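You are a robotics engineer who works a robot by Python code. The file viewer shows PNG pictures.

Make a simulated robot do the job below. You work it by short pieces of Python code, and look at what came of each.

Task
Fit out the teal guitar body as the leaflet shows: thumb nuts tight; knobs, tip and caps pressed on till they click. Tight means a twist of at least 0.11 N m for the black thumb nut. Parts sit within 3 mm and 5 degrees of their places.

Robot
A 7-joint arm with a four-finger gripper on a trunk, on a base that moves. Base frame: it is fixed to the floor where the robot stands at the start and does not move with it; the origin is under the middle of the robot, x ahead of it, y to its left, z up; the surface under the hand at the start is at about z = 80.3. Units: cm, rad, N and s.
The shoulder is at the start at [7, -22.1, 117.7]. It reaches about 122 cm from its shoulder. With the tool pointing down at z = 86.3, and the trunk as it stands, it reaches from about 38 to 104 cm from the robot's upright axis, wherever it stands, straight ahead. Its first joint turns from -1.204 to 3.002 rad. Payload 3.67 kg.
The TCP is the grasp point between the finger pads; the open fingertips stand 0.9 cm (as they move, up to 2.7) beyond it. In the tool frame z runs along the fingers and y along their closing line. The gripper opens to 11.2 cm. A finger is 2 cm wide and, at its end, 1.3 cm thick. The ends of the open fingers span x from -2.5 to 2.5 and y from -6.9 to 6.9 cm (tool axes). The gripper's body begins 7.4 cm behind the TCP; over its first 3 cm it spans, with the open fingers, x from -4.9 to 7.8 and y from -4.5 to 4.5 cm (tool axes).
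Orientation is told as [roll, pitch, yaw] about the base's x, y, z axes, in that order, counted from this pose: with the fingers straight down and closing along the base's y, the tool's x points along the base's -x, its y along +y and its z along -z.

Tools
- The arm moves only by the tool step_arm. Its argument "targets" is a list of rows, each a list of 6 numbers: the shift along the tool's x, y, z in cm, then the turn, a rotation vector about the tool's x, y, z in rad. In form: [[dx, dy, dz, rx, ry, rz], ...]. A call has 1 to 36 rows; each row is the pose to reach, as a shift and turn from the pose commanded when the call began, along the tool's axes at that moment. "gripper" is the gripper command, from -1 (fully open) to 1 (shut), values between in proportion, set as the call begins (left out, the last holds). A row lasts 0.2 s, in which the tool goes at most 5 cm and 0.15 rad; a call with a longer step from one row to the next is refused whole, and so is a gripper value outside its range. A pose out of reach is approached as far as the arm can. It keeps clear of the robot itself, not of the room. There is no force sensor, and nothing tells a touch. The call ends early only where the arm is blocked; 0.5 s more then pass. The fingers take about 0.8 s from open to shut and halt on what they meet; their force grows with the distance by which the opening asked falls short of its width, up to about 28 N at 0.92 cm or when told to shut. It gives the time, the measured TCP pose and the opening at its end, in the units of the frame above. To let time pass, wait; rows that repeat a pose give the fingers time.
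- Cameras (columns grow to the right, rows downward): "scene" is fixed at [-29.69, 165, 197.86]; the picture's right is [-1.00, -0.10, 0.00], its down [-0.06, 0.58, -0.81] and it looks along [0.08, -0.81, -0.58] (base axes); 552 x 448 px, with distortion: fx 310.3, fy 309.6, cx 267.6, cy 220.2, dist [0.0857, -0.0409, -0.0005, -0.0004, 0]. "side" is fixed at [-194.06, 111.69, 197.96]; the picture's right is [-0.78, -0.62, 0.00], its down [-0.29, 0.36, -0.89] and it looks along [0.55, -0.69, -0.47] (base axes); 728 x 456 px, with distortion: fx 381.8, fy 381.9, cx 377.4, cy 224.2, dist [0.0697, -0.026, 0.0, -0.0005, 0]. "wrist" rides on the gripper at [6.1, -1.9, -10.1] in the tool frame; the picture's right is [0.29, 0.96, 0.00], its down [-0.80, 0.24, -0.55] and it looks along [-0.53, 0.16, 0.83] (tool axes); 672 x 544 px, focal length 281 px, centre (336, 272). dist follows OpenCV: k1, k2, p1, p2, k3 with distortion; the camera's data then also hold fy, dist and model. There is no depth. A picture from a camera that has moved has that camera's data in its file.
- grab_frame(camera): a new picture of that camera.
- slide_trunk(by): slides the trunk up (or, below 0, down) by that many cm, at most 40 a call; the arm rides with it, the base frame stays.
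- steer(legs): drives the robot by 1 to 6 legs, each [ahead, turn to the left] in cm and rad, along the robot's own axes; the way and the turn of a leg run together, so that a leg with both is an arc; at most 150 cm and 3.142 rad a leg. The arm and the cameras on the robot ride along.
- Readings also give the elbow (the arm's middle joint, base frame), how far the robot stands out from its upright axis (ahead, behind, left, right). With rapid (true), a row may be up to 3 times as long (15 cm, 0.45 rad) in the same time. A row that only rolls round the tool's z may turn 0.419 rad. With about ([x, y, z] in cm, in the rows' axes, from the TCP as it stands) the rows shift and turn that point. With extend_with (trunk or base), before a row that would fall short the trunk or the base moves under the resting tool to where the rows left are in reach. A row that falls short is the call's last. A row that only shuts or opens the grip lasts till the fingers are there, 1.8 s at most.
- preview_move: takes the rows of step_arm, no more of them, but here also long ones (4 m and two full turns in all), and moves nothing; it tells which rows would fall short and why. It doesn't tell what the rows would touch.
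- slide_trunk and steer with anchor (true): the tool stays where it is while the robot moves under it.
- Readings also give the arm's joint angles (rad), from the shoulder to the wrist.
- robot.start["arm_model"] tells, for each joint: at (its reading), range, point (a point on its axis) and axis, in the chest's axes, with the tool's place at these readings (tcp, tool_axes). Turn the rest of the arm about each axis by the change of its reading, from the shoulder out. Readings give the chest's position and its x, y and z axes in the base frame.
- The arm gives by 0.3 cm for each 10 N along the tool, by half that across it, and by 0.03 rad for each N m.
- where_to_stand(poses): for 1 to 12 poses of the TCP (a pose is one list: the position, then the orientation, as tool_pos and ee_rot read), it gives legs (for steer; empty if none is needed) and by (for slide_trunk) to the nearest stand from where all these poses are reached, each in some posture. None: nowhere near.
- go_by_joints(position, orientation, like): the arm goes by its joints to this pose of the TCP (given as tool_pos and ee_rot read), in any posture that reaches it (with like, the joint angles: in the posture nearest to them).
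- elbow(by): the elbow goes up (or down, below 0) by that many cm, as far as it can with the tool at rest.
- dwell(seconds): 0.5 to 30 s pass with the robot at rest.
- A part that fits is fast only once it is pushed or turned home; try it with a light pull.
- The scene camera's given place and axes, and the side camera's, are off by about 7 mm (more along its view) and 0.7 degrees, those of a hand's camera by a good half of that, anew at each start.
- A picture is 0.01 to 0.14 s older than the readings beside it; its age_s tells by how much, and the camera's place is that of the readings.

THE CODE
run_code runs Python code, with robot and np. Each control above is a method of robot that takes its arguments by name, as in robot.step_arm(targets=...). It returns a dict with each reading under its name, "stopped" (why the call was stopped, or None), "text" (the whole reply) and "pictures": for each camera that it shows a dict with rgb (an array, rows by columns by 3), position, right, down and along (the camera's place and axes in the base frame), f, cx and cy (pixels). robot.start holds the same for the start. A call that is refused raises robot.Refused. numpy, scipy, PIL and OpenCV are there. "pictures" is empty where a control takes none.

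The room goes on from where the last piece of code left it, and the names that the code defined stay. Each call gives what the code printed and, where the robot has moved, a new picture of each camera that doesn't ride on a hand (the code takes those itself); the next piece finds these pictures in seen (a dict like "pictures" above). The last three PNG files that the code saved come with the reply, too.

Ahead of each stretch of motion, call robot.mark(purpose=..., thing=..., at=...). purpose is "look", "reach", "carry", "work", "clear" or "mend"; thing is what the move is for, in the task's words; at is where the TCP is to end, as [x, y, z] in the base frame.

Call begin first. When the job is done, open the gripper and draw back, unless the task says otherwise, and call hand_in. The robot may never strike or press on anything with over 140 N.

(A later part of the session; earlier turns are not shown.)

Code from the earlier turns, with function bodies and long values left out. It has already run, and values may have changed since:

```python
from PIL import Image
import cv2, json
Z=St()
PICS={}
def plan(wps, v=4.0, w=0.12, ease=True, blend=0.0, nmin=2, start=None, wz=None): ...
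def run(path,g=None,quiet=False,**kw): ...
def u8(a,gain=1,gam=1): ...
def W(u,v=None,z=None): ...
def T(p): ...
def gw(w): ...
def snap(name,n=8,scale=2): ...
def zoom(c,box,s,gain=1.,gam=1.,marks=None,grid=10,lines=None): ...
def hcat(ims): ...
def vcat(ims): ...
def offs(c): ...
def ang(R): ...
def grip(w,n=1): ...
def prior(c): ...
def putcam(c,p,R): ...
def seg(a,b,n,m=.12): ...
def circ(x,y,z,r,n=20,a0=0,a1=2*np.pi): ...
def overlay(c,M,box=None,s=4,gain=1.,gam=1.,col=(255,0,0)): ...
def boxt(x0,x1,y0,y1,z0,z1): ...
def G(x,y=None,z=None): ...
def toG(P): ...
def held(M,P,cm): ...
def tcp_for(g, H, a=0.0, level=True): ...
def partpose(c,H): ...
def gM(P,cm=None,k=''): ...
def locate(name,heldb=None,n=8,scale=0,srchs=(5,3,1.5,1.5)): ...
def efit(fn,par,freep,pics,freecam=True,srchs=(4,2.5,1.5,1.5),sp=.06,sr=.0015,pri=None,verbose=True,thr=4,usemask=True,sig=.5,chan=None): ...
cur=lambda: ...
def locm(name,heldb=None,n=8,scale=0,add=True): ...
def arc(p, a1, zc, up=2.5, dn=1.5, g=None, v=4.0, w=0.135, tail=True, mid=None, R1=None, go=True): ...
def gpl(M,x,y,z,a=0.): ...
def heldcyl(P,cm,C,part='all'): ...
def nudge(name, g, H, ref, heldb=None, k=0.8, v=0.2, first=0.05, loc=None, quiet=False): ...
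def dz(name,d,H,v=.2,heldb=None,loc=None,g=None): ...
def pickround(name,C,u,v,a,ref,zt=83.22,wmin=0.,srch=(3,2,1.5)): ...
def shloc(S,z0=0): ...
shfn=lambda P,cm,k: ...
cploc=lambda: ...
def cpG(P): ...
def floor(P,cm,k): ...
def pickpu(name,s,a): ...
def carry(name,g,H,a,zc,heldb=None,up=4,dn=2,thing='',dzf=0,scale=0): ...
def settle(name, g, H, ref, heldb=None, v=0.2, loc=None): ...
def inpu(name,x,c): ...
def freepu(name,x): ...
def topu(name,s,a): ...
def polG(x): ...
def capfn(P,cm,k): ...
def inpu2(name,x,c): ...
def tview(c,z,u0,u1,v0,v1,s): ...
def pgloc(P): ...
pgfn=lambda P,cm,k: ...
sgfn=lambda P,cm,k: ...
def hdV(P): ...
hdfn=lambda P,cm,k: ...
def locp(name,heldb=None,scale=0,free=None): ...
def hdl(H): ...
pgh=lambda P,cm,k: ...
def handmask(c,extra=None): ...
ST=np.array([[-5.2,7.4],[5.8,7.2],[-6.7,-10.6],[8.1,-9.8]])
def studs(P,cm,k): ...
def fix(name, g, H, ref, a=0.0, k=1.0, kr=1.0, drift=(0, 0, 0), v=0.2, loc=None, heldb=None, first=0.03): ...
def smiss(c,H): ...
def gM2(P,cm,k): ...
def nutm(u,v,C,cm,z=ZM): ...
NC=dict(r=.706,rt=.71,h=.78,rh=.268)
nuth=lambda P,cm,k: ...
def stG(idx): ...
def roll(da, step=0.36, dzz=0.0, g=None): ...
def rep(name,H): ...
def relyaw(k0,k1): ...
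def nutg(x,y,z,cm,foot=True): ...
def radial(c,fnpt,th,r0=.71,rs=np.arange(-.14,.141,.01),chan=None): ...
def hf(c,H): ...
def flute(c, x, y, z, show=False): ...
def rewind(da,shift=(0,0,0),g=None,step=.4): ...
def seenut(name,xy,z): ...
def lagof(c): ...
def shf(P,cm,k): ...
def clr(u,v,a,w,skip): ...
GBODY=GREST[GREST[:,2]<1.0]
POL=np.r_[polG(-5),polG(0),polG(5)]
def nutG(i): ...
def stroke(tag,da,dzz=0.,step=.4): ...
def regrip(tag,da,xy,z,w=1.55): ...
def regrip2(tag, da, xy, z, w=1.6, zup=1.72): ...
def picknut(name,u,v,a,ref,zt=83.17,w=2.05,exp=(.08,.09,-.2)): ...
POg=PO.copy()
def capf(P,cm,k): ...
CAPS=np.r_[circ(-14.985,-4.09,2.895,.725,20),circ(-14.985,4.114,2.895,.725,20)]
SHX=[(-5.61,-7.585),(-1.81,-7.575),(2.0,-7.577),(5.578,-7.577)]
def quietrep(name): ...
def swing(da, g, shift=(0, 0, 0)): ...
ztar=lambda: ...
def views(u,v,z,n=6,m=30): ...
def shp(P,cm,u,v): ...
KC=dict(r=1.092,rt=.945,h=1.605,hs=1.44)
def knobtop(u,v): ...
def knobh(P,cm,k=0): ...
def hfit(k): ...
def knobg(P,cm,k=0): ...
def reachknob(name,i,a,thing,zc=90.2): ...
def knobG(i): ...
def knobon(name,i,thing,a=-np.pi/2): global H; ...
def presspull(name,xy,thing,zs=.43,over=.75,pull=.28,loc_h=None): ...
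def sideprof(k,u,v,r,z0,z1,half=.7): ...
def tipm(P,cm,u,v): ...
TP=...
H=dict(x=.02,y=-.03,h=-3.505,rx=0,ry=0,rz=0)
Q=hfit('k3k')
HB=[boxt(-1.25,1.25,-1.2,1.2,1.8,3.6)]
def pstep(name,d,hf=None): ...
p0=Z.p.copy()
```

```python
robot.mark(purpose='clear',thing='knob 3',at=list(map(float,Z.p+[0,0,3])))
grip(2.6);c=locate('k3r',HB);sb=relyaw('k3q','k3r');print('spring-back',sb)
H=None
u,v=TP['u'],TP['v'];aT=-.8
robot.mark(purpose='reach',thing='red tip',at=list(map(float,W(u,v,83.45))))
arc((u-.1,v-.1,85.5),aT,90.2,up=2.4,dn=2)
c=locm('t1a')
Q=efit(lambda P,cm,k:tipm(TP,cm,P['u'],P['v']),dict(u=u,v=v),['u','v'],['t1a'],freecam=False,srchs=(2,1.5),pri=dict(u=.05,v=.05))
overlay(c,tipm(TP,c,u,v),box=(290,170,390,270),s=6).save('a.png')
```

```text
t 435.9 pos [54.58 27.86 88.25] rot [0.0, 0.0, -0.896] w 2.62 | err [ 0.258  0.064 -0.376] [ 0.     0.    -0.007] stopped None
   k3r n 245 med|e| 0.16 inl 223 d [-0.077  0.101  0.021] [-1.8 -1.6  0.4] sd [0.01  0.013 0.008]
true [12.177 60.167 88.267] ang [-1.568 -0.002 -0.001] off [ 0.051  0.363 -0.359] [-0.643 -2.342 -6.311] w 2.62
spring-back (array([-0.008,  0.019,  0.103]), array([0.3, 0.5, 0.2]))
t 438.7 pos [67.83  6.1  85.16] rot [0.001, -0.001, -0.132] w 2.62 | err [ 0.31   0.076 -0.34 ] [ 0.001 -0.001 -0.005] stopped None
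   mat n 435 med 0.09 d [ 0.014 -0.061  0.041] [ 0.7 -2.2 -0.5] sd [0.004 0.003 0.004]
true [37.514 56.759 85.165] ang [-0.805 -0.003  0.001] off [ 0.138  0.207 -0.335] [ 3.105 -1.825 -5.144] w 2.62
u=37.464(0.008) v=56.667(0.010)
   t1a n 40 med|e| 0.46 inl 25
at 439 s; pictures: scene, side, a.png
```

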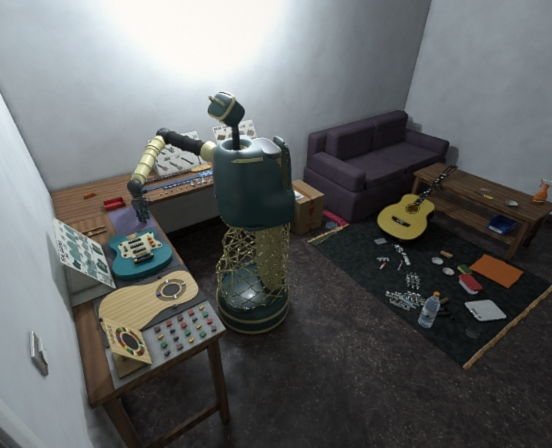

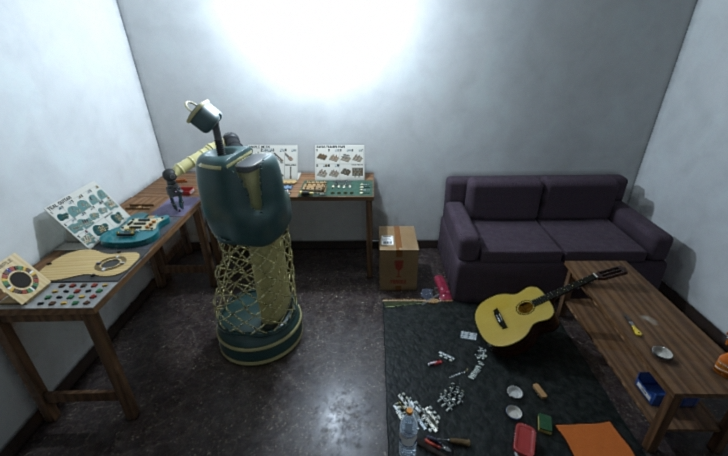

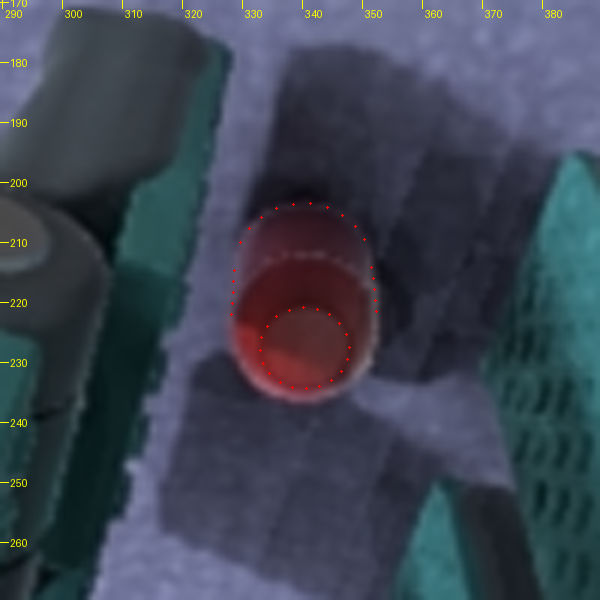

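```python
c,H=picknut('t1',u,v,aT,'t1a',zt=83.22,w=2.0,exp=(.13,.18,-.27))
def tiph(P,cm,k=0):
    M=np.r_[circ(0,0,TP['h'],TP['rt'],10,1.6,4.3),circ(0,0,0,TP['r'],6,-2.5,-2.0),circ(0,0,1.22,TP['r'],6,-2.6,-2.0)]
    return held(M,P,cm)
if H:
    H2=efit(tiph,H,['x','y'],['t1c'],freecam=False,srchs=(2,1.5,1),usemask=False,thr=2,pri=dict(x=.03,y=.05))
    hcat([overlay(PICS['t1b'],tipm(TP,PICS['t1b'],u,v),box=(315,205,375,275),s=9,gain=1.5,gam=.7),overlay(c,tiph(H,c),box=(315,205,375,275),s=9,gain=1.5,gam=.7)]).save('a.png')
```

```text
t 440.4 pos [67.62  6.05 83.17] rot [0.003, 0.001, -0.132] w 2.06 | err [ 0.193  0.057 -0.349] [ 0.003  0.001 -0.005] stopped None
   mat n 370 med 0.09 d [ 0.007 -0.053 -0.002] [-0.5 -2.5 -0.3] sd [0.004 0.003 0.004]
true [37.471 56.626 83.213] ang [-0.805 -0.003  0.001] off [ 0.128  0.166 -0.306] [ 2.551 -1.247 -5.284] w 2.06
in tool [-0.014  0.012  2.913]
t 440.9 pos [67.71  5.92 83.25] rot [0.003, 0.001, -0.132] w 0.69 | err [ 0.283 -0.073 -0.269] [ 0.003  0.001 -0.005] stopped None
   mat n 357 med 0.08 d [-0.023 -0.057  0.023] [-0.  -2.8  0.6] sd [0.004 0.003 0.004]
true [37.504 56.574 83.26 ] ang [-0.805 -0.002  0.001] off [ 0.16   0.113 -0.259] [ 2.474 -0.412 -5.113] w 0.69
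{'x': 0.015, 'y': 0.0, 'h': np.float64(-2.9600076899106114), 'rx': 0, 'ry': 0, 'rz': 0}
x=-0.016(0.011) y=0.004(0.011)
   t1c n 18 med|e| 0.26 inl 17
at 441 s; pictures: scene, side, a.png
```

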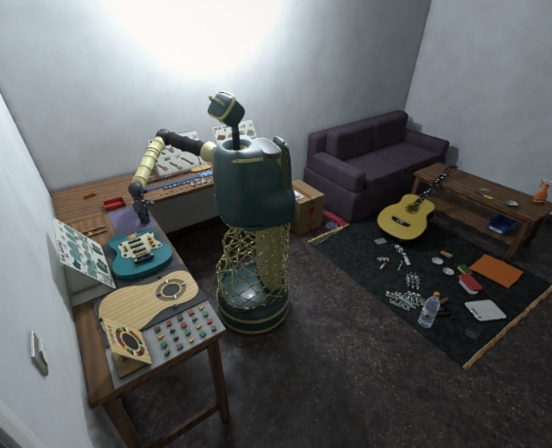

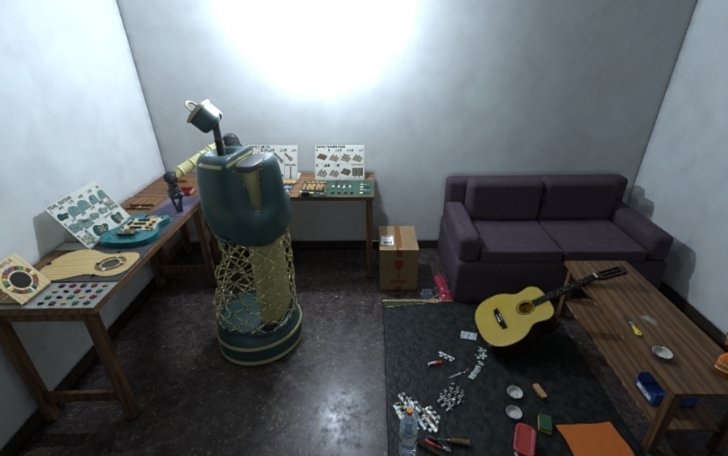

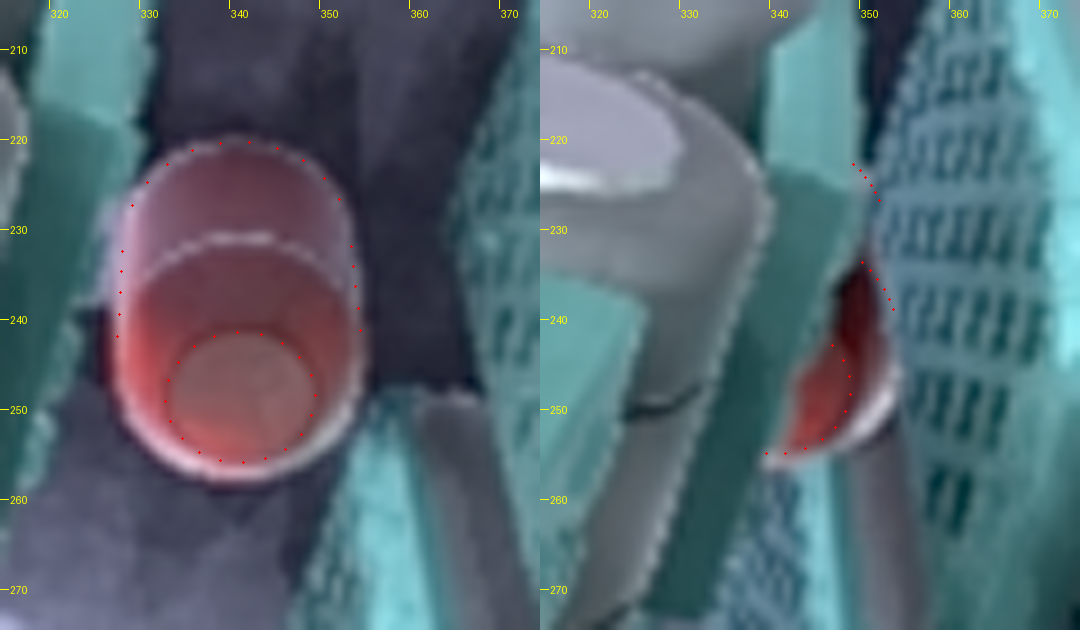

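```python
H=dict(x=.005,y=0.,h=-2.95,rx=0,ry=0,rz=0)
HB=[boxt(-.7,.7,-.7,.7,1.1,3.0)]
GM=np.r_[GBODY,POL,nutG(0),nutG(1),nutG(2),nutG(3),CAPS,POg]
# the thin shaft as last seen (the plate may have shifted under the knobs)
for k in['k3e','k3m','k3p6','k3q','k3r']:
    Q=efit(lambda P,cm,kk:gpl(circ(P['x'],P['y'],1.475,.134,12),0,0,0),dict(x=5.578,y=-7.577),['x','y'],[k],freecam=False,srchs=(2,1.5,1),usemask=False,verbose=False);print(k,Q)
BIAS=np.array([.06,.36,-.3])
g=np.r_[SHX[3],2.0]
c=carry('t1d',g,H,-.3,89.9,heldb=HB,up=4.5,dn=.8,thing='red tip',dzf=1.6)
overlay(c,np.r_[gM(None),gpl(np.r_[knobG(0),knobG(1),knobG(2)],0,0,0),tiph(H,c)],box=(0,0,672,400),s=2).save('a.png')
```

```text
k3e {'x': 5.582485557125444, 'y': -7.601419886862817}
k3m {'x': 5.57948603072585, 'y': -7.59756347340606}
k3p6 {'x': 5.5694459132945235, 'y': -7.591821146977872}
k3q {'x': 5.6054115634423365, 'y': -7.6454138606547035}
k3r {'x': 5.583844657769229, 'y': -7.647807608918284}
t 443.2 pos [57.06 25.22 89.02] rot [0.0, -0.002, 0.377] w 0.62 | err [ 0.464  0.184 -0.462] [ 0.001 -0.002 -0.005] stopped None
   t1d n 209 med|e| 0.21 inl 184 d [-0.026  0.06   0.03 ] [ 0.3 -0.1  0.1] sd [0.018 0.009 0.01 ]
true [15.858 60.267 89.065] ang [-0.295 -0.002 -0.001] off [ 0.157  0.405 -0.417] [ 1.431 -1.798 -4.168] w 0.62
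  part [ 5.681 -7.528  1.883] [ 0.002 -0.002 -0.304] miss [ 0.103  0.049 -0.117]
at 443 s; pictures: scene, side, a.png
```

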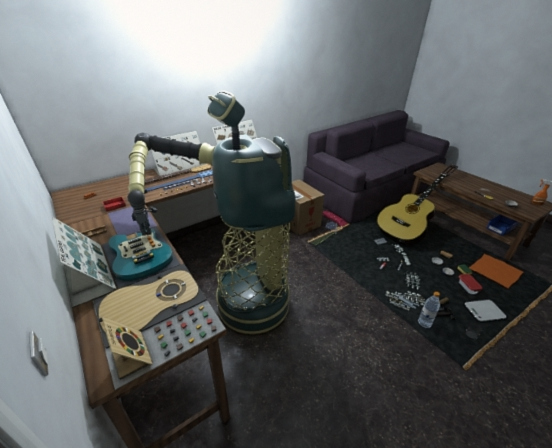

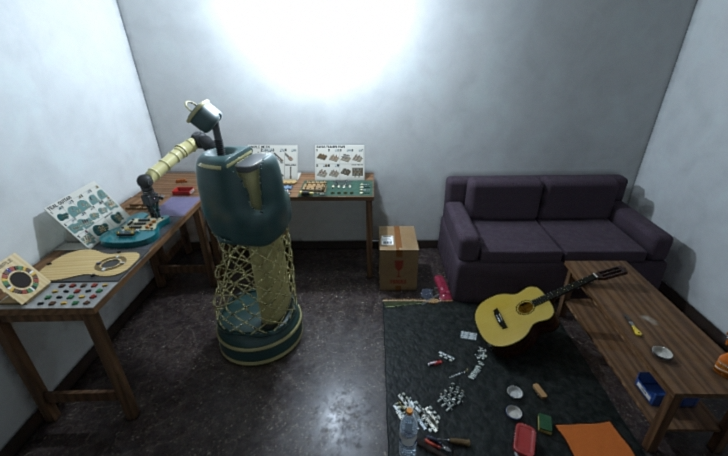

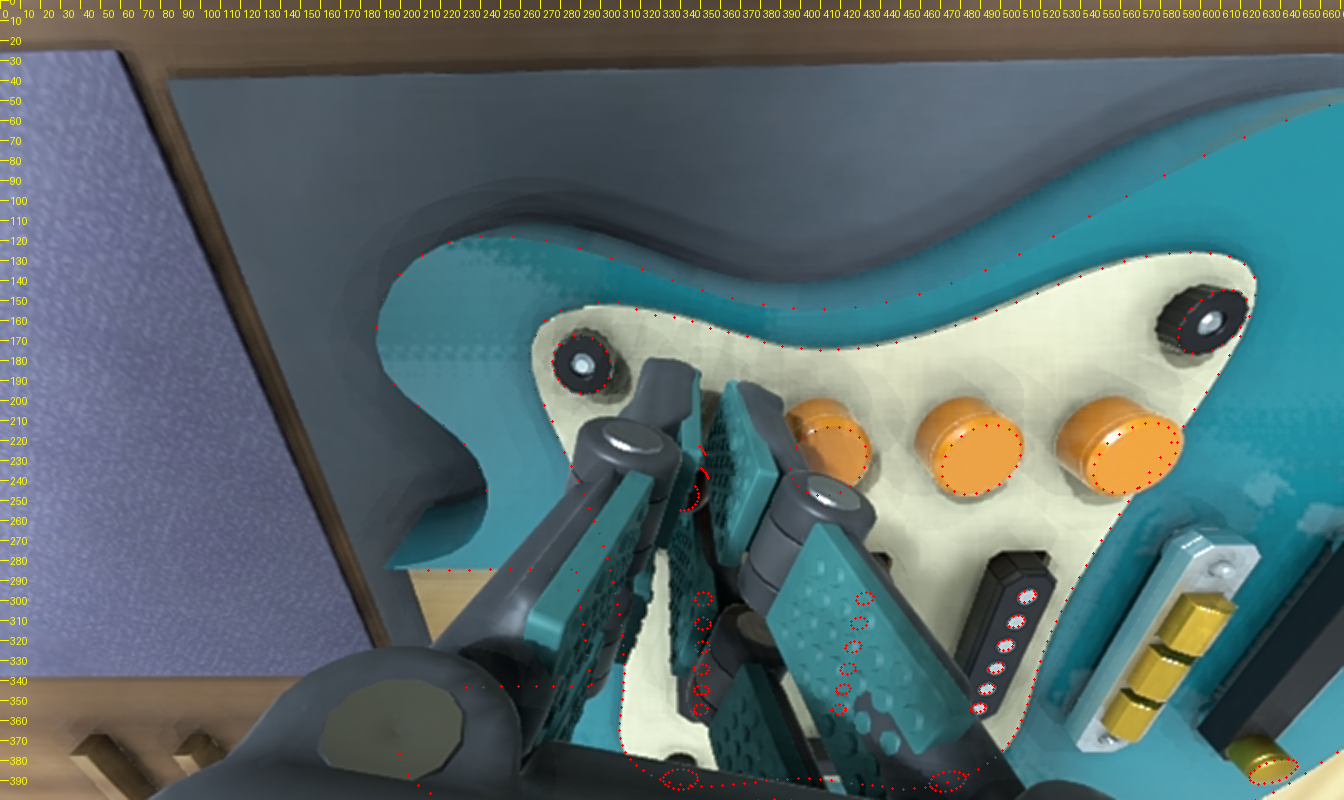

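```python
TX=np.array([5.583,-7.632])
def tfit(k):
    Q=efit(tiph,H,['x','y'],[k],freecam=False,srchs=(1.5,1),usemask=False,thr=2,verbose=False,pri=dict(x=.03,y=.05));print('  hold',round(Q['x'],3),round(Q['y'],3),'offz',round(offs(PICS[k])[0][2],3),'w',PICS[k]['read']['width']);return Q
tfit('t1c');tfit('t1d')
c=nudge('t1d2',np.r_[TX,1.62],H,PICS['t1d'],heldb=HB,k=.85,v=.2);tfit('t1d2')
q=partpose(c,H)[0]
if np.linalg.norm(q[:2]-TX)<.12:
    c=nudge('t1e',np.r_[TX,1.05],H,PICS['t1d2'],heldb=HB,k=.8,v=.16,first=.03);tfit('t1e')
hcat([overlay(PICS[k],tiph(H,PICS[k]),box=(330,215,365,265),s=10,gain=1.8,gam=.7) for k in['t1c','t1d','t1d2','t1e'] if k in PICS]).save('a.png')
```

```text
hold -0.013 -0.001 offz -0.259 w 0.69
  hold 0.018 0.02 offz -0.417 w 0.62
   t1d2 n 199 med|e| 0.19 inl 178 d [-0.007  0.055 -0.014] [ 0.5 -0.5 -0.2] sd [0.018 0.009 0.01 ]
true [15.757 60.085 88.888] ang [-0.296 -0.003 -0.001] off [ 0.139  0.312 -0.331] [ 2.632 -1.626 -5.45 ] w 0.62
  part [ 5.578 -7.706  1.706] [ 0.003 -0.001 -0.305] miss [-0.005 -0.074  0.086]
  hold 0.015 0.017 offz -0.331 w 0.62
   t1e n 217 med|e| 0.23 inl 184 d [-0.035 -0.033 -0.014] [-0.8 -0.7  0.6] sd [0.016 0.009 0.009]
true [15.708 60.147 88.245] ang [-0.297 -0.004 -0.004] off [ 0.086  0.315 -0.318] [ 2.914 -4.952 -6.127] w 0.62
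  part [ 5.539 -7.643  1.063] [ 0.004 -0.005 -0.306] miss [-0.044 -0.011  0.013]
  hold 0.015 0.023 offz -0.318 w 0.62
at 446 s; pictures: scene, side, a.png
```

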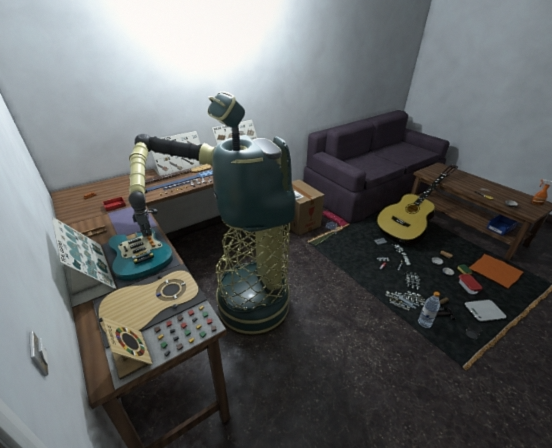

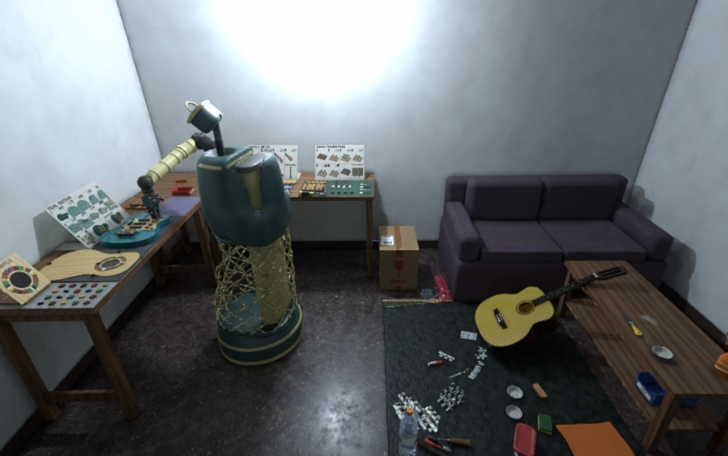

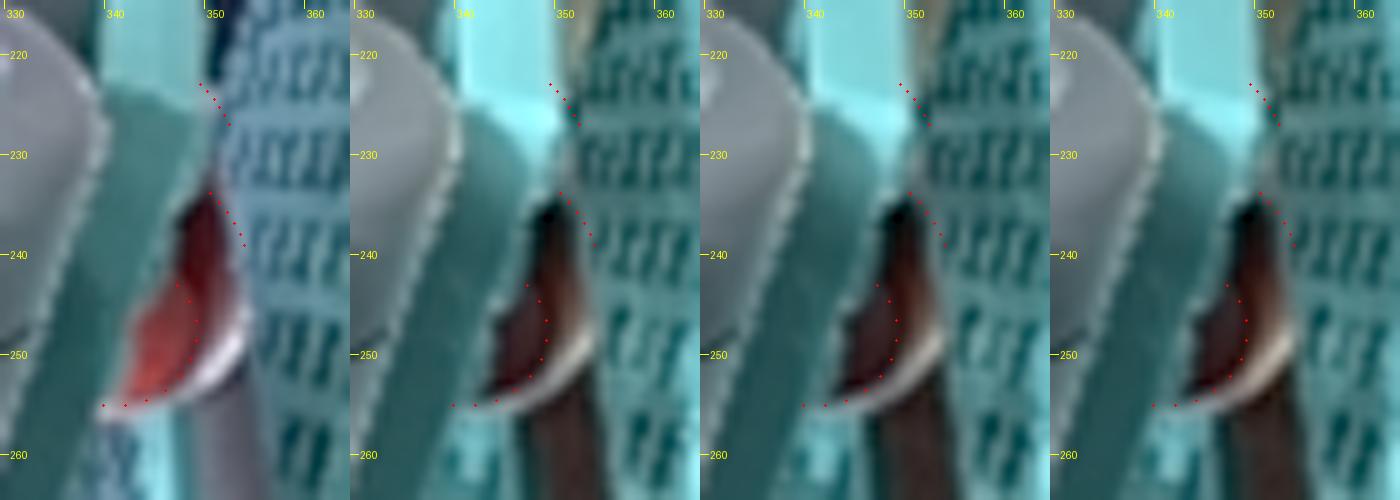

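```python
robot.mark(purpose='work',thing='red tip (press on)',at=list(map(float,G(*TX,.42-H['h']))))
c=nudge('t1f',np.r_[TX,.56],H,PICS['t1e'],heldb=HB,k=.7,v=.17,first=.03);tfit('t1f')
for i,d in enumerate((-.12,-.12,-.14,-.2)): c=pstep(f't1p{i}',d,tiph)
```

```text
t1f n 216 med|e| 0.21 inl 182 d [ 0.023 -0.077 -0.004] [ 0.4 -0.5  0.4] sd [0.016 0.008 0.009]
true [15.706 60.174 88.047] ang [-0.297 -0.003 -0.005] off [ 0.053  0.334 -0.012] [ 1.79  -5.476 -5.715] w 0.62
  part [ 5.538 -7.619  0.865] [ 0.003 -0.005 -0.306] miss [-0.045  0.013  0.305]
  hold 0.017 0.021 offz -0.012 w 0.62
t1p0 part [ 5.537 -7.618  0.819] offz 0.061 ~N 12.0 hold 0.029 0.023 w 0.62
t1p1 part [ 5.536 -7.615  0.813] offz 0.176 ~N 15.9 hold 0.027 0.022 w 0.62
t1p2 part [ 5.542 -7.612  0.479] offz -0.019 ~N 9.4 hold 0.033 0.023 w 0.62
t1p3 part [ 5.542 -7.614  0.44 ] offz 0.143 ~N 14.8 hold 0.027 0.022 w 0.62
at 449 s; pictures: scene, side
```

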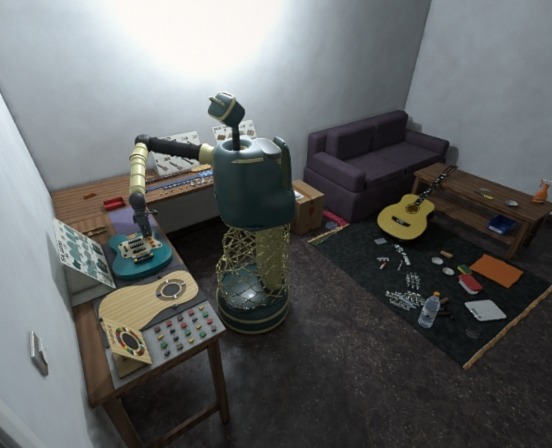

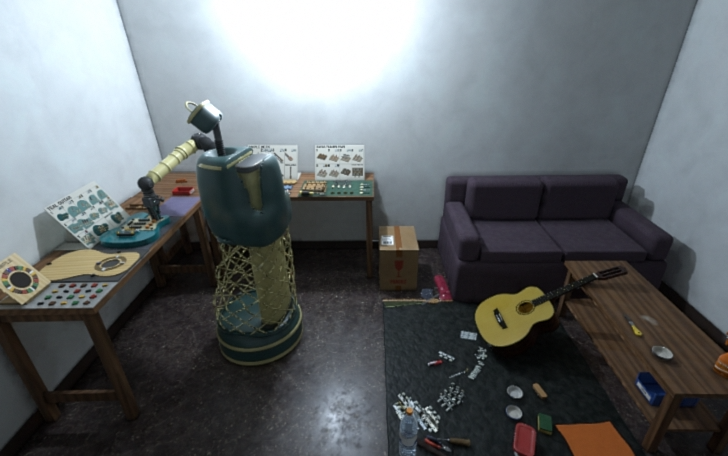

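```python
for i,d in enumerate((-.15,-.17)): c=pstep(f't1q{i}',d,tiph)
a=hcat([overlay(PICS[k],tiph(H,PICS[k]),box=(330,215,365,265),s=10,gain=1.8,gam=.7) for k in['t1e','t1p1','t1p3','t1q1']])
a.save('a.png');zoom(c,(250,130,470,290),5,gain=1.2,gam=.8).save('b.png')
```

```text
t1q0 part [ 5.543 -7.612  0.432] offz 0.284 ~N 19.5 hold 0.037 0.028 w 0.62
t1q1 part [ 5.547 -7.609  0.417] offz 0.439 ~N 24.6 hold 0.036 0.03 w 0.62
at 449 s; pictures: scene, side, a.png, b.png
```

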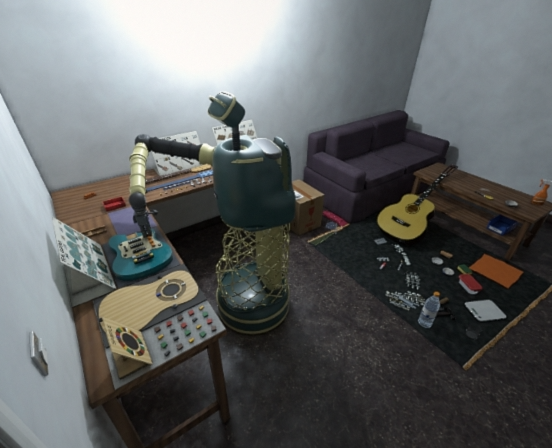

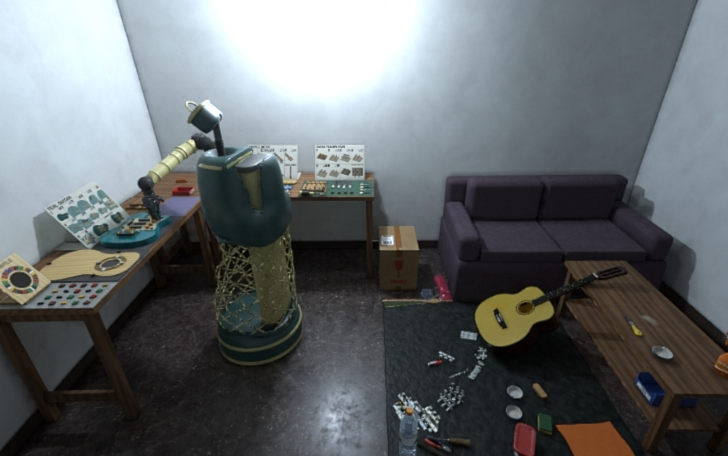

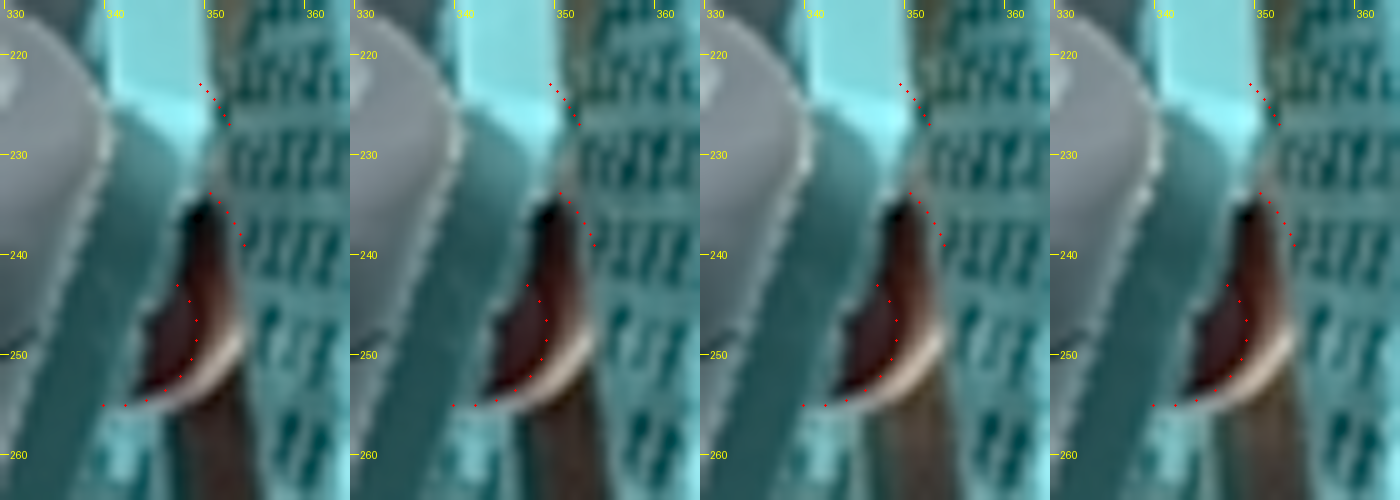

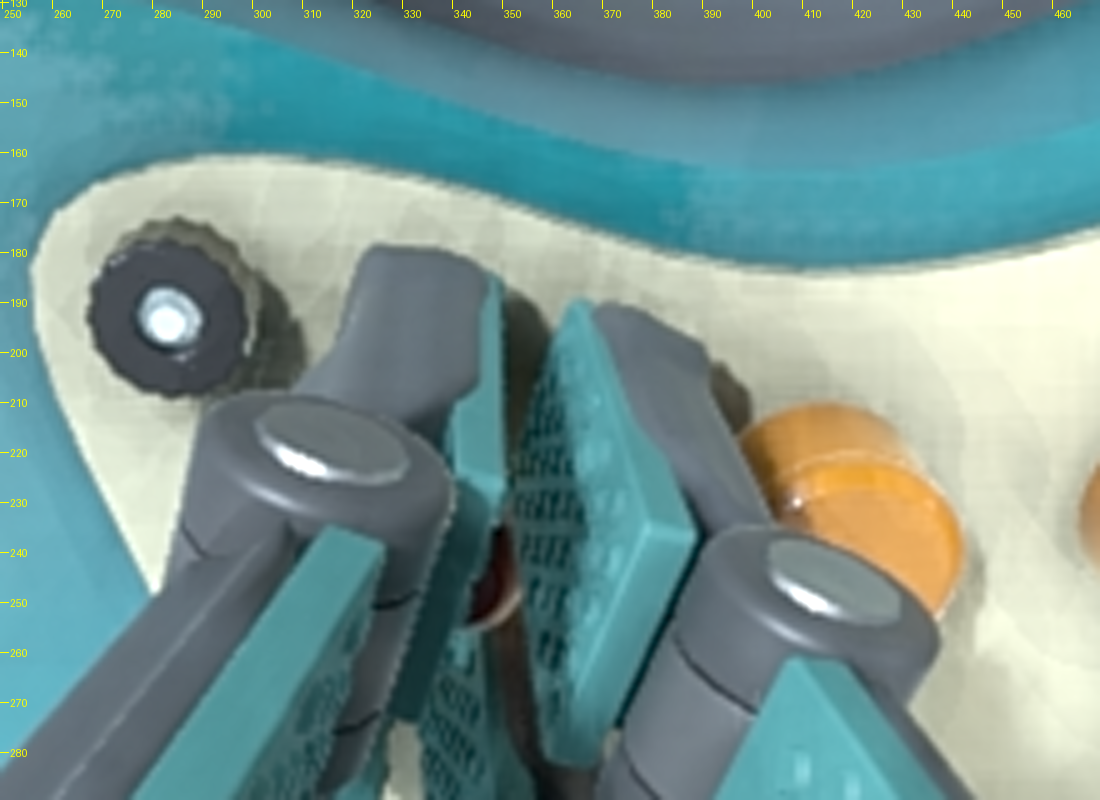

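```python
robot.mark(purpose='work',thing='red tip (light pull check)',at=list(map(float,G(*TX,.42-H['h']))))
p0=Z.p.copy();run([(p0+[0,0,d],Z.R) for d in(.3,.58,.78,.88)],quiet=True)
c=pstep('t1r',.09,tiph)
```

```text
t1r part [ 5.566 -7.555  0.469] offz -0.478 ~N -5.9 hold 0.034 0.024 w 0.62
at 451 s; pictures: scene, side
```

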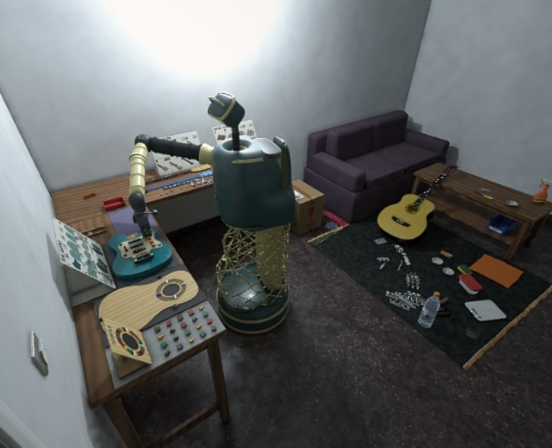

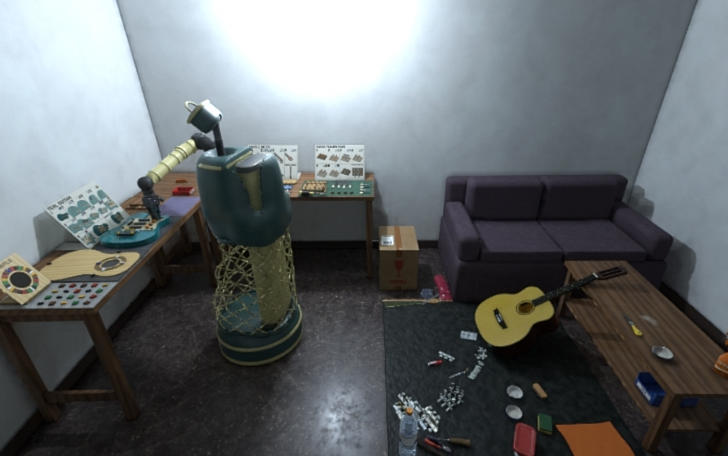

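```python
robot.mark(purpose='clear',thing='red tip',at=list(map(float,G(16,-9,8))))
grip(1.45);c=locate('t1s',HB);print('spring-back',relyaw('t1r','t1s'))
q=cur();R=Z.R
path=plan([(W(q+[0,0,3.2]),R),(W(q+[4,-.6,4.6]),R),(W(q+[10.5,-1.5,5.0]),R)],v=2.2,blend=.6)
path=[(W(q+[0,0,.6]),R)]+[p for p in path if T(p[0])[2]-q[2]>.9]
print(np.round([T(p[0])-q for p in path],1))
run(path)
GM=np.r_[GBODY,POL,nutG(0),nutG(1),nutG(2),nutG(3),CAPS,POg]
c=locate('f1')
Image.fromarray(u8(cv2.resize(c['f32'].astype(np.float32),None,fx=2,fy=2,interpolation=cv2.INTER_CUBIC),1,1)).save('a.png')
```

```text
t 451.5 pos [56.95 25.19 87.78] rot [0.001, -0.001, 0.378] w 1.39 | err [ 0.401  0.129 -0.349] [ 0.001 -0.001 -0.004] stopped None
   t1s n 205 med|e| 0.21 inl 177 d [-0.001  0.051  0.001] [-0.6 -0.9  0.5] sd [0.016 0.008 0.009]
true [15.787 60.254 87.752] ang [-0.296 -0.002 -0.001] off [ 0.134  0.414 -0.378] [ 1.219 -1.314 -5.324] w 1.39
spring-back (array([0.042, 0.013, 0.101]), array([ 0.2,  0.1, -0.4]))
[[ 0.   0.   0.6]
 [ 0.   0.   1. ]
 [ 0.3 -0.   2.9]
 [ 1.9 -0.3  3.9]
 [ 3.9 -0.6  4.5]
 [ 5.9 -0.9  4.7]
 [ 8.  -1.2  4.8]
 [ 9.7 -1.4  4.9]
 [10.5 -1.5  5. ]]
t 453.8 pos [62.32 16.04 92.84] rot [0.002, -0.001, 0.378] w 1.39 | err [ 0.399  0.125 -0.289] [ 0.002 -0.    -0.004] stopped None
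   f1 n 305 med|e| 0.17 inl 278 d [-0.036 -0.029 -0.011] [ 0.1 -0.7 -0.4] sd [0.019 0.011 0.023]
true [26.204 58.711 92.843] ang [-0.296 -0.004  0.001] off [ 0.051  0.372 -0.286] [ 3.699 -0.062 -5.245] w 1.39
at 454 s; pictures: scene, side, a.png
```

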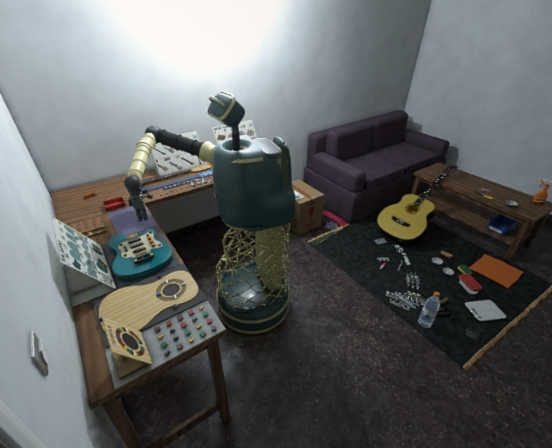

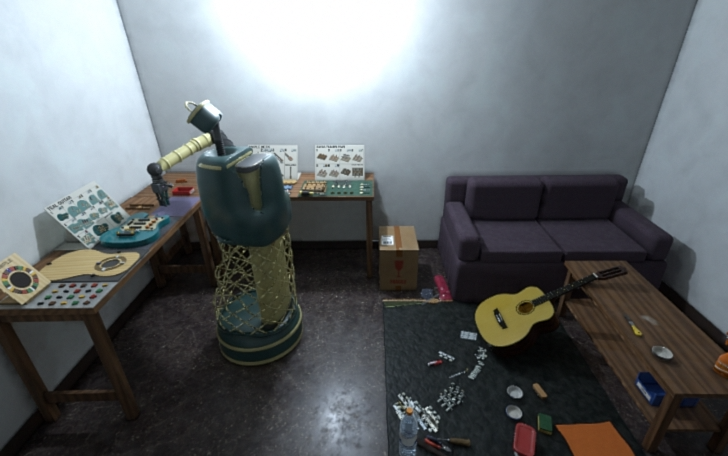

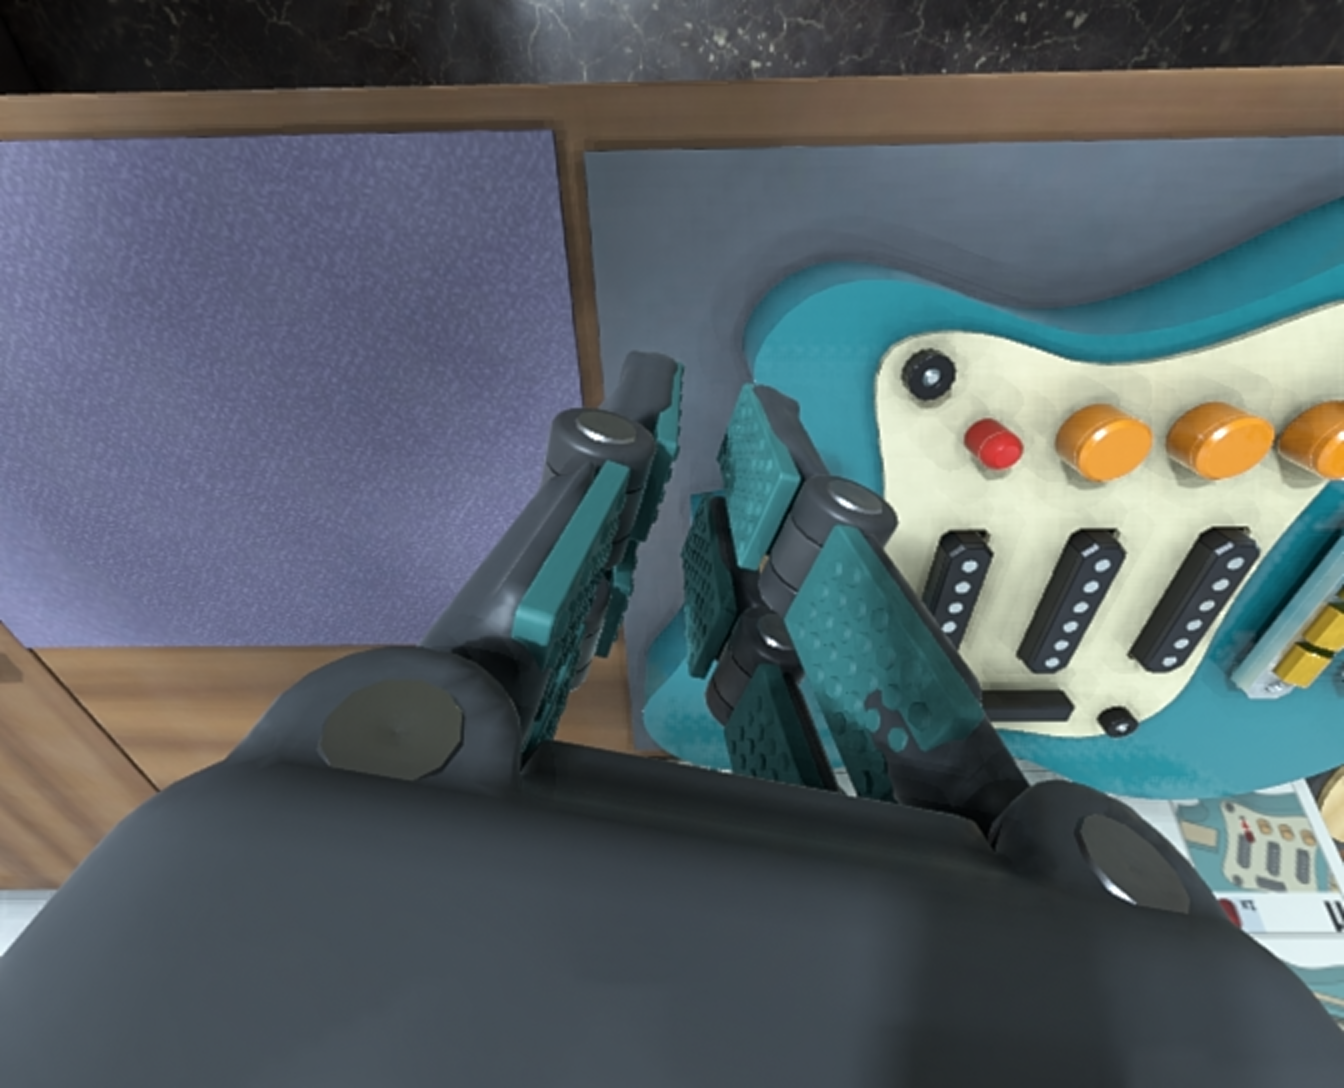

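```python
def body(S,P,cm,sh=True):
    x,y,z=P['x'],P['y'],P['z'];d=toG(cm['position'])[:2]-[x,y];ph=np.arctan2(d[1],d[0]);al=np.arccos(min(.99,S['r']/np.linalg.norm(d)))
    M=[circ(x,y,z+S['h'],S['rt'],24),circ(x,y,z,S['r'],12,ph-.85*al,ph+.85*al)]
    if sh: M.append(circ(x,y,z+S['hs'],S['r'],12,ph-1.3,ph+1.3))
    for s in(-1,1):
        e=np.array([np.cos(ph+s*al),np.sin(ph+s*al)]);M.append(seg(np.r_[[x,y]+S['r']*e,z],np.r_[[x,y]+S['r']*e,z+S['hs']],5,.15))
    return gpl(np.concatenate(M),0,0,0)
PICS['t1s']['held']=[]
ims=[]
for nm,S,xy,ks in(('k1',KC,SHX[0],['t1s','f1']),('k2',KC,SHX[1],['t1s','f1']),('k3',KC,SHX[2],['t1s','f1']),('tip',TP,TX,['t1s','f1'])):
    P=efit(lambda P,cm,k:body(S,P,cm,S is KC),dict(x=xy[0],y=xy[1],z=.45),['x','y','z'],ks,freecam=False,srchs=(2.5,1.5,1.2),usemask=True)
    ims.append(vcat([overlay(PICS[k],body(S,P,PICS[k],S is KC),s=5) for k in ks]))
hcat(ims).save('a.png')
print('--- earlier views');
for nm,S,xy,ks in(('k1',KC,SHX[0],['k3e','k3m','k3p6']),('k2',KC,SHX[1],['k3e','k3m','k3p6'])):
    P=efit(lambda P,cm,k:body(S,P,cm),dict(x=xy[0],y=xy[1],z=.45),['x','y','z'],ks,freecam=False,srchs=(2.5,1.5,1.2),usemask=True)
NS=dict(NC,hs=.78)
for i,ks in((0,['n3o','n3p','k2e','k2h','n4g','f1']),(1,['n2d','n2f','n2m','n3j','n3p','k3e']),(2,['k1d','k1l','k2e','t1d','t1s']),(3,['k1d','k1l','t1d','t1s','f1'])):
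    P=efit(lambda P,cm,k:body(NS,P,cm,False)[:24],dict(x=ST[i][0],y=ST[i][1],z=.31),['x','y','z'],ks,freecam=False,srchs=(2,1.5,1.2),usemask=True,verbose=False);print('nut',i,{k:round(v,3) for k,v in P.items()})
```

```text
x=-5.635(0.031) y=-7.587(0.016) z=0.527(0.031)
   t1s n 55 med|e| 0.26 inl 53
   f1 n 28 med|e| 0.28 inl 26
x=-1.867(0.016) y=-7.557(0.011) z=0.361(0.021)
   t1s n 56 med|e| 0.21 inl 54
   f1 n 53 med|e| 0.14 inl 50
x=1.959(0.024) y=-7.542(0.017) z=0.387(0.035)
   t1s n 18 med|e| 0.15 inl 15
   f1 n 56 med|e| 0.18 inl 55
x=5.562(0.016) y=-7.559(0.018) z=0.428(0.030)
   t1s n 14 med|e| 0.15 inl 14
   f1 n 44 med|e| 0.19 inl 41
--- earlier views
x=-5.602(0.003) y=-7.588(0.003) z=0.523(0.018)
   k3e n 58 med|e| 0.19 inl 57
   k3m n 57 med|e| 0.24 inl 56
   k3p6 n 56 med|e| 0.17 inl 54
x=-1.810(0.004) y=-7.576(0.004) z=0.439(0.030)
   k3e n 55 med|e| 0.23 inl 49
   k3m n 54 med|e| 0.23 inl 48
   k3p6 n 56 med|e| 0.2 inl 48
nut 0 {'x': -5.171, 'y': 7.401, 'z': 0.282}
nut 1 {'x': 5.848, 'y': 7.208, 'z': 0.249}
nut 2 {'x': -6.702, 'y': -10.593, 'z': 0.305}
nut 3 {'x': 8.107, 'y': -9.799, 'z': 0.292}
at 454 s; pictures: a.png
```

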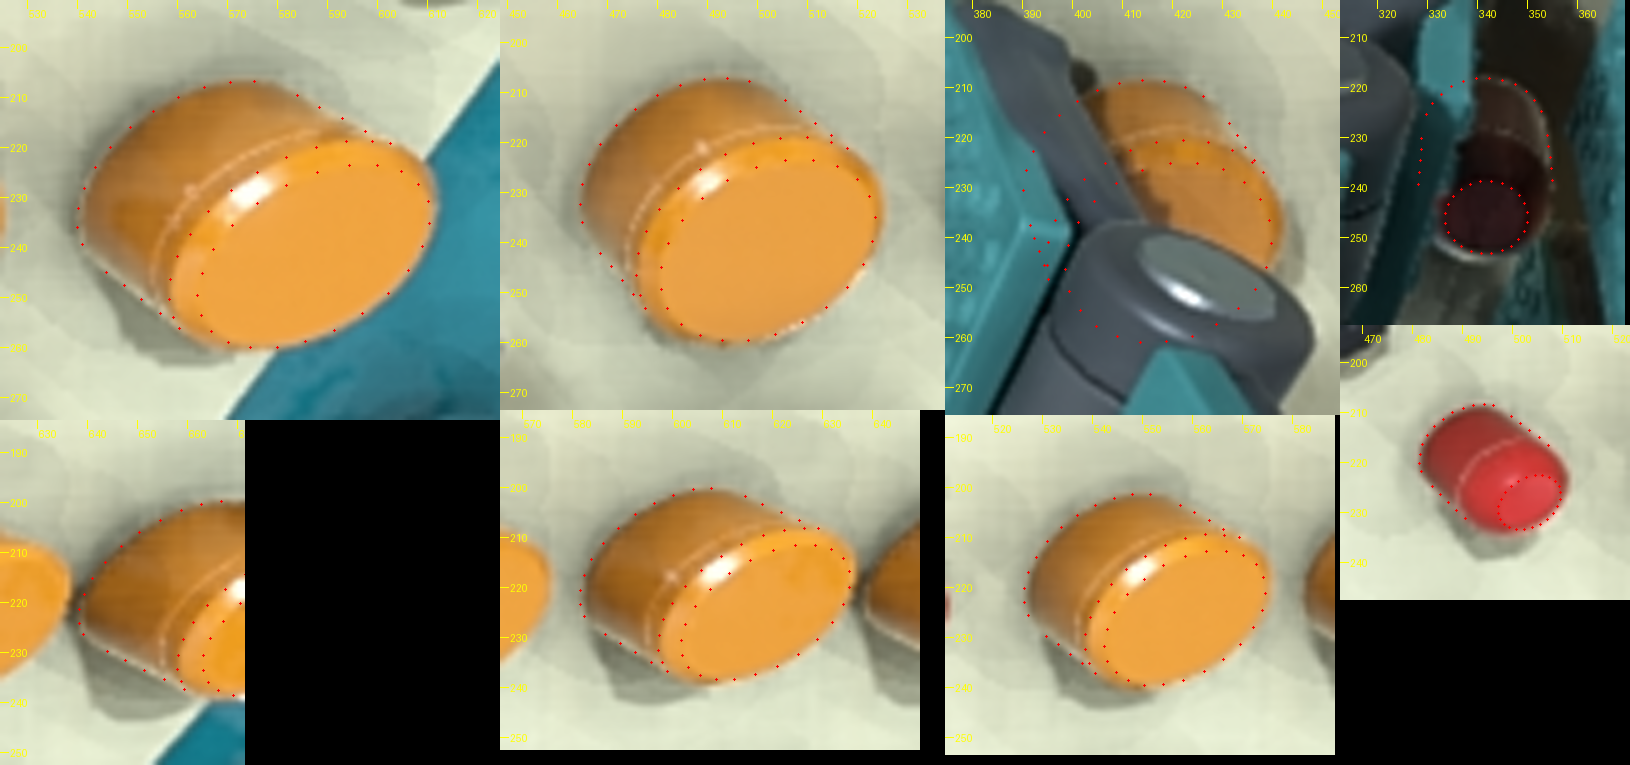

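```python
def fitk(i,ks,free=('x','y','z'),x=None,y=None):
    P=efit(lambda P,cm,k:body(KC,P,cm),dict(x=SHX[i][0] if x is None else x,y=SHX[i][1] if y is None else y,z=.45),list(free),ks,freecam=False,srchs=(2.5,1.5,1.2),usemask=True,verbose=False)
    print('knob',i+1,ks,{k:round(v,3) for k,v in P.items()});return P
print('same view of each knob')
for k in['k2d','k2e','k2f','k2g','k2h','k2i']: fitk(0,[k])
for k in['k3d','k3e','k3f','k3g','k3h','k3r']: fitk(1,[k])
print('oblique, x fixed by the plate')
for k in['t1d','t1e','t1p3','t1q1','t1s','f1']:
    R_=[]
    for i in range(3):
        P=efit(lambda P,cm,kk:body(KC,P,cm),dict(x=-5.61+3.8*i,y=-7.58,z=.45),['y','z'],[k],freecam=False,srchs=(2.5,1.5,1.2),usemask=True,verbose=False);R_.append((round(P['y'],3),round(P['z'],3)))
    print(k,R_)
print('just after letting go');
for i,k in((0,'k1l'),(1,'k2i'),(2,'k3i'),(2,'k3r')):
    PICS[k]['held']=[];fitk(i,[k])
```

```text
same view of each knob
knob 1 ['k2d'] {'x': -5.614, 'y': -7.621, 'z': 0.818}
knob 1 ['k2e'] {'x': -5.582, 'y': -7.611, 'z': 0.608}
knob 1 ['k2f'] {'x': -5.569, 'y': -7.636, 'z': 0.654}
knob 1 ['k2g'] {'x': -5.567, 'y': -7.626, 'z': 0.565}
knob 1 ['k2h'] {'x': -5.611, 'y': -7.58, 'z': 0.617}
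knob 1 ['k2i'] {'x': -5.606, 'y': -7.612, 'z': 0.677}
knob 2 ['k3d'] {'x': -1.807, 'y': -7.588, 'z': 0.572}
knob 2 ['k3e'] {'x': -1.805, 'y': -7.578, 'z': 0.414}
knob 2 ['k3f'] {'x': -1.791, 'y': -7.595, 'z': 0.442}
knob 2 ['k3g'] {'x': -1.794, 'y': -7.618, 'z': 0.452}
knob 2 ['k3h'] {'x': -1.745, 'y': -7.647, 'z': 0.449}
knob 2 ['k3r'] {'x': -1.809, 'y': -7.61, 'z': 0.485}
oblique, x fixed by the plate
t1d [(-7.583, 0.527), (-7.58, 0.401), (-7.597, 0.398)]
t1e [(-7.636, 0.594), (-7.672, 0.518), (-7.692, 0.57)]
t1p3 [(-7.64, 0.597), (-7.654, 0.495), (-7.662, 0.548)]
t1q1 [(-7.634, 0.595), (-7.647, 0.492), (-7.653, 0.523)]
t1s [(-7.607, 0.565), (-7.598, 0.45), (-7.566, 0.438)]
f1 [(-7.589, 0.531), (-7.583, 0.424), (-7.563, 0.431)]
just after letting go
knob 1 ['k1l'] {'x': -5.6, 'y': -7.662, 'z': 0.679}
knob 2 ['k2i'] {'x': -1.864, 'y': -7.604, 'z': 0.558}
knob 3 ['k3i'] {'x': 1.942, 'y': -7.65, 'z': 0.552}
knob 3 ['k3r'] {'x': 1.942, 'y': -7.634, 'z': 0.518}
at 454 s; pictures: none, as the robot has not moved
```

```python
K1=np.array([-5.6,-7.595])
H=dict(x=.015,y=-.01,h=-3.52,rx=0,ry=0,rz=0);HB=[boxt(-1.25,1.25,-1.2,1.2,1.8,3.6)]
robot.mark(purpose='mend',thing='knob 1 (freed by the pull; lift clear and press again)',at=list(map(float,G(*K1,.53+3.52))))
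p,R=tcp_for(np.r_[K1,2.1],H,-np.pi/2)
arc(p-np.array([.08,.34,-.3]),ang(R)[0],92.4,up=.3,dn=1.5,R1=R,g=gw(2.75))
c=locate('m1a',[boxt(-1.5,1.5,-1.4,1.4,3.2,5.2)]);print(partpose(c,H))
PICS['m1a']['held']=[];P=fitk(0,['m1a'],free=('x','y'));P=efit(lambda P,cm,k:body(KC,P,cm),dict(x=P['x'],y=P['y'],z=.53),['x','y'],['m1a'],freecam=False,srchs=(2,1.5,1.2))
overlay(c,np.r_[gM(None),body(KC,P,c)],box=(0,0,672,400),s=2).save('a.png')
```

```text
t 456.7 pos [49.96 34.03 89.78] rot [-0.004, -0.002, -0.898] w 2.8 | err [ 0.401  0.302 -0.372] [-0.004  0.002 -0.009] stopped None
   m1a n 160 med|e| 0.2 inl 146 d [-0.034  0.057 -0.005] [ 1.3 -1.1  0.9] sd [0.011 0.014 0.009]
true [ 4.561 60.274 89.721] ang [-1.57  -0.004 -0.003] off [ 0.043  0.498 -0.431] [-2.889 -4.163 -8.251] w 2.8
(array([-5.621, -7.447,  1.969]), array([ 0.001, -0.006, -1.579]))
knob 1 ['m1a'] {'x': -5.598, 'y': -7.604, 'z': 0.45}
x=-5.628(0.007) y=-7.618(0.010)
   m1a n 37 med|e| 0.25 inl 33
at 457 s; pictures: scene, side, a.png
```

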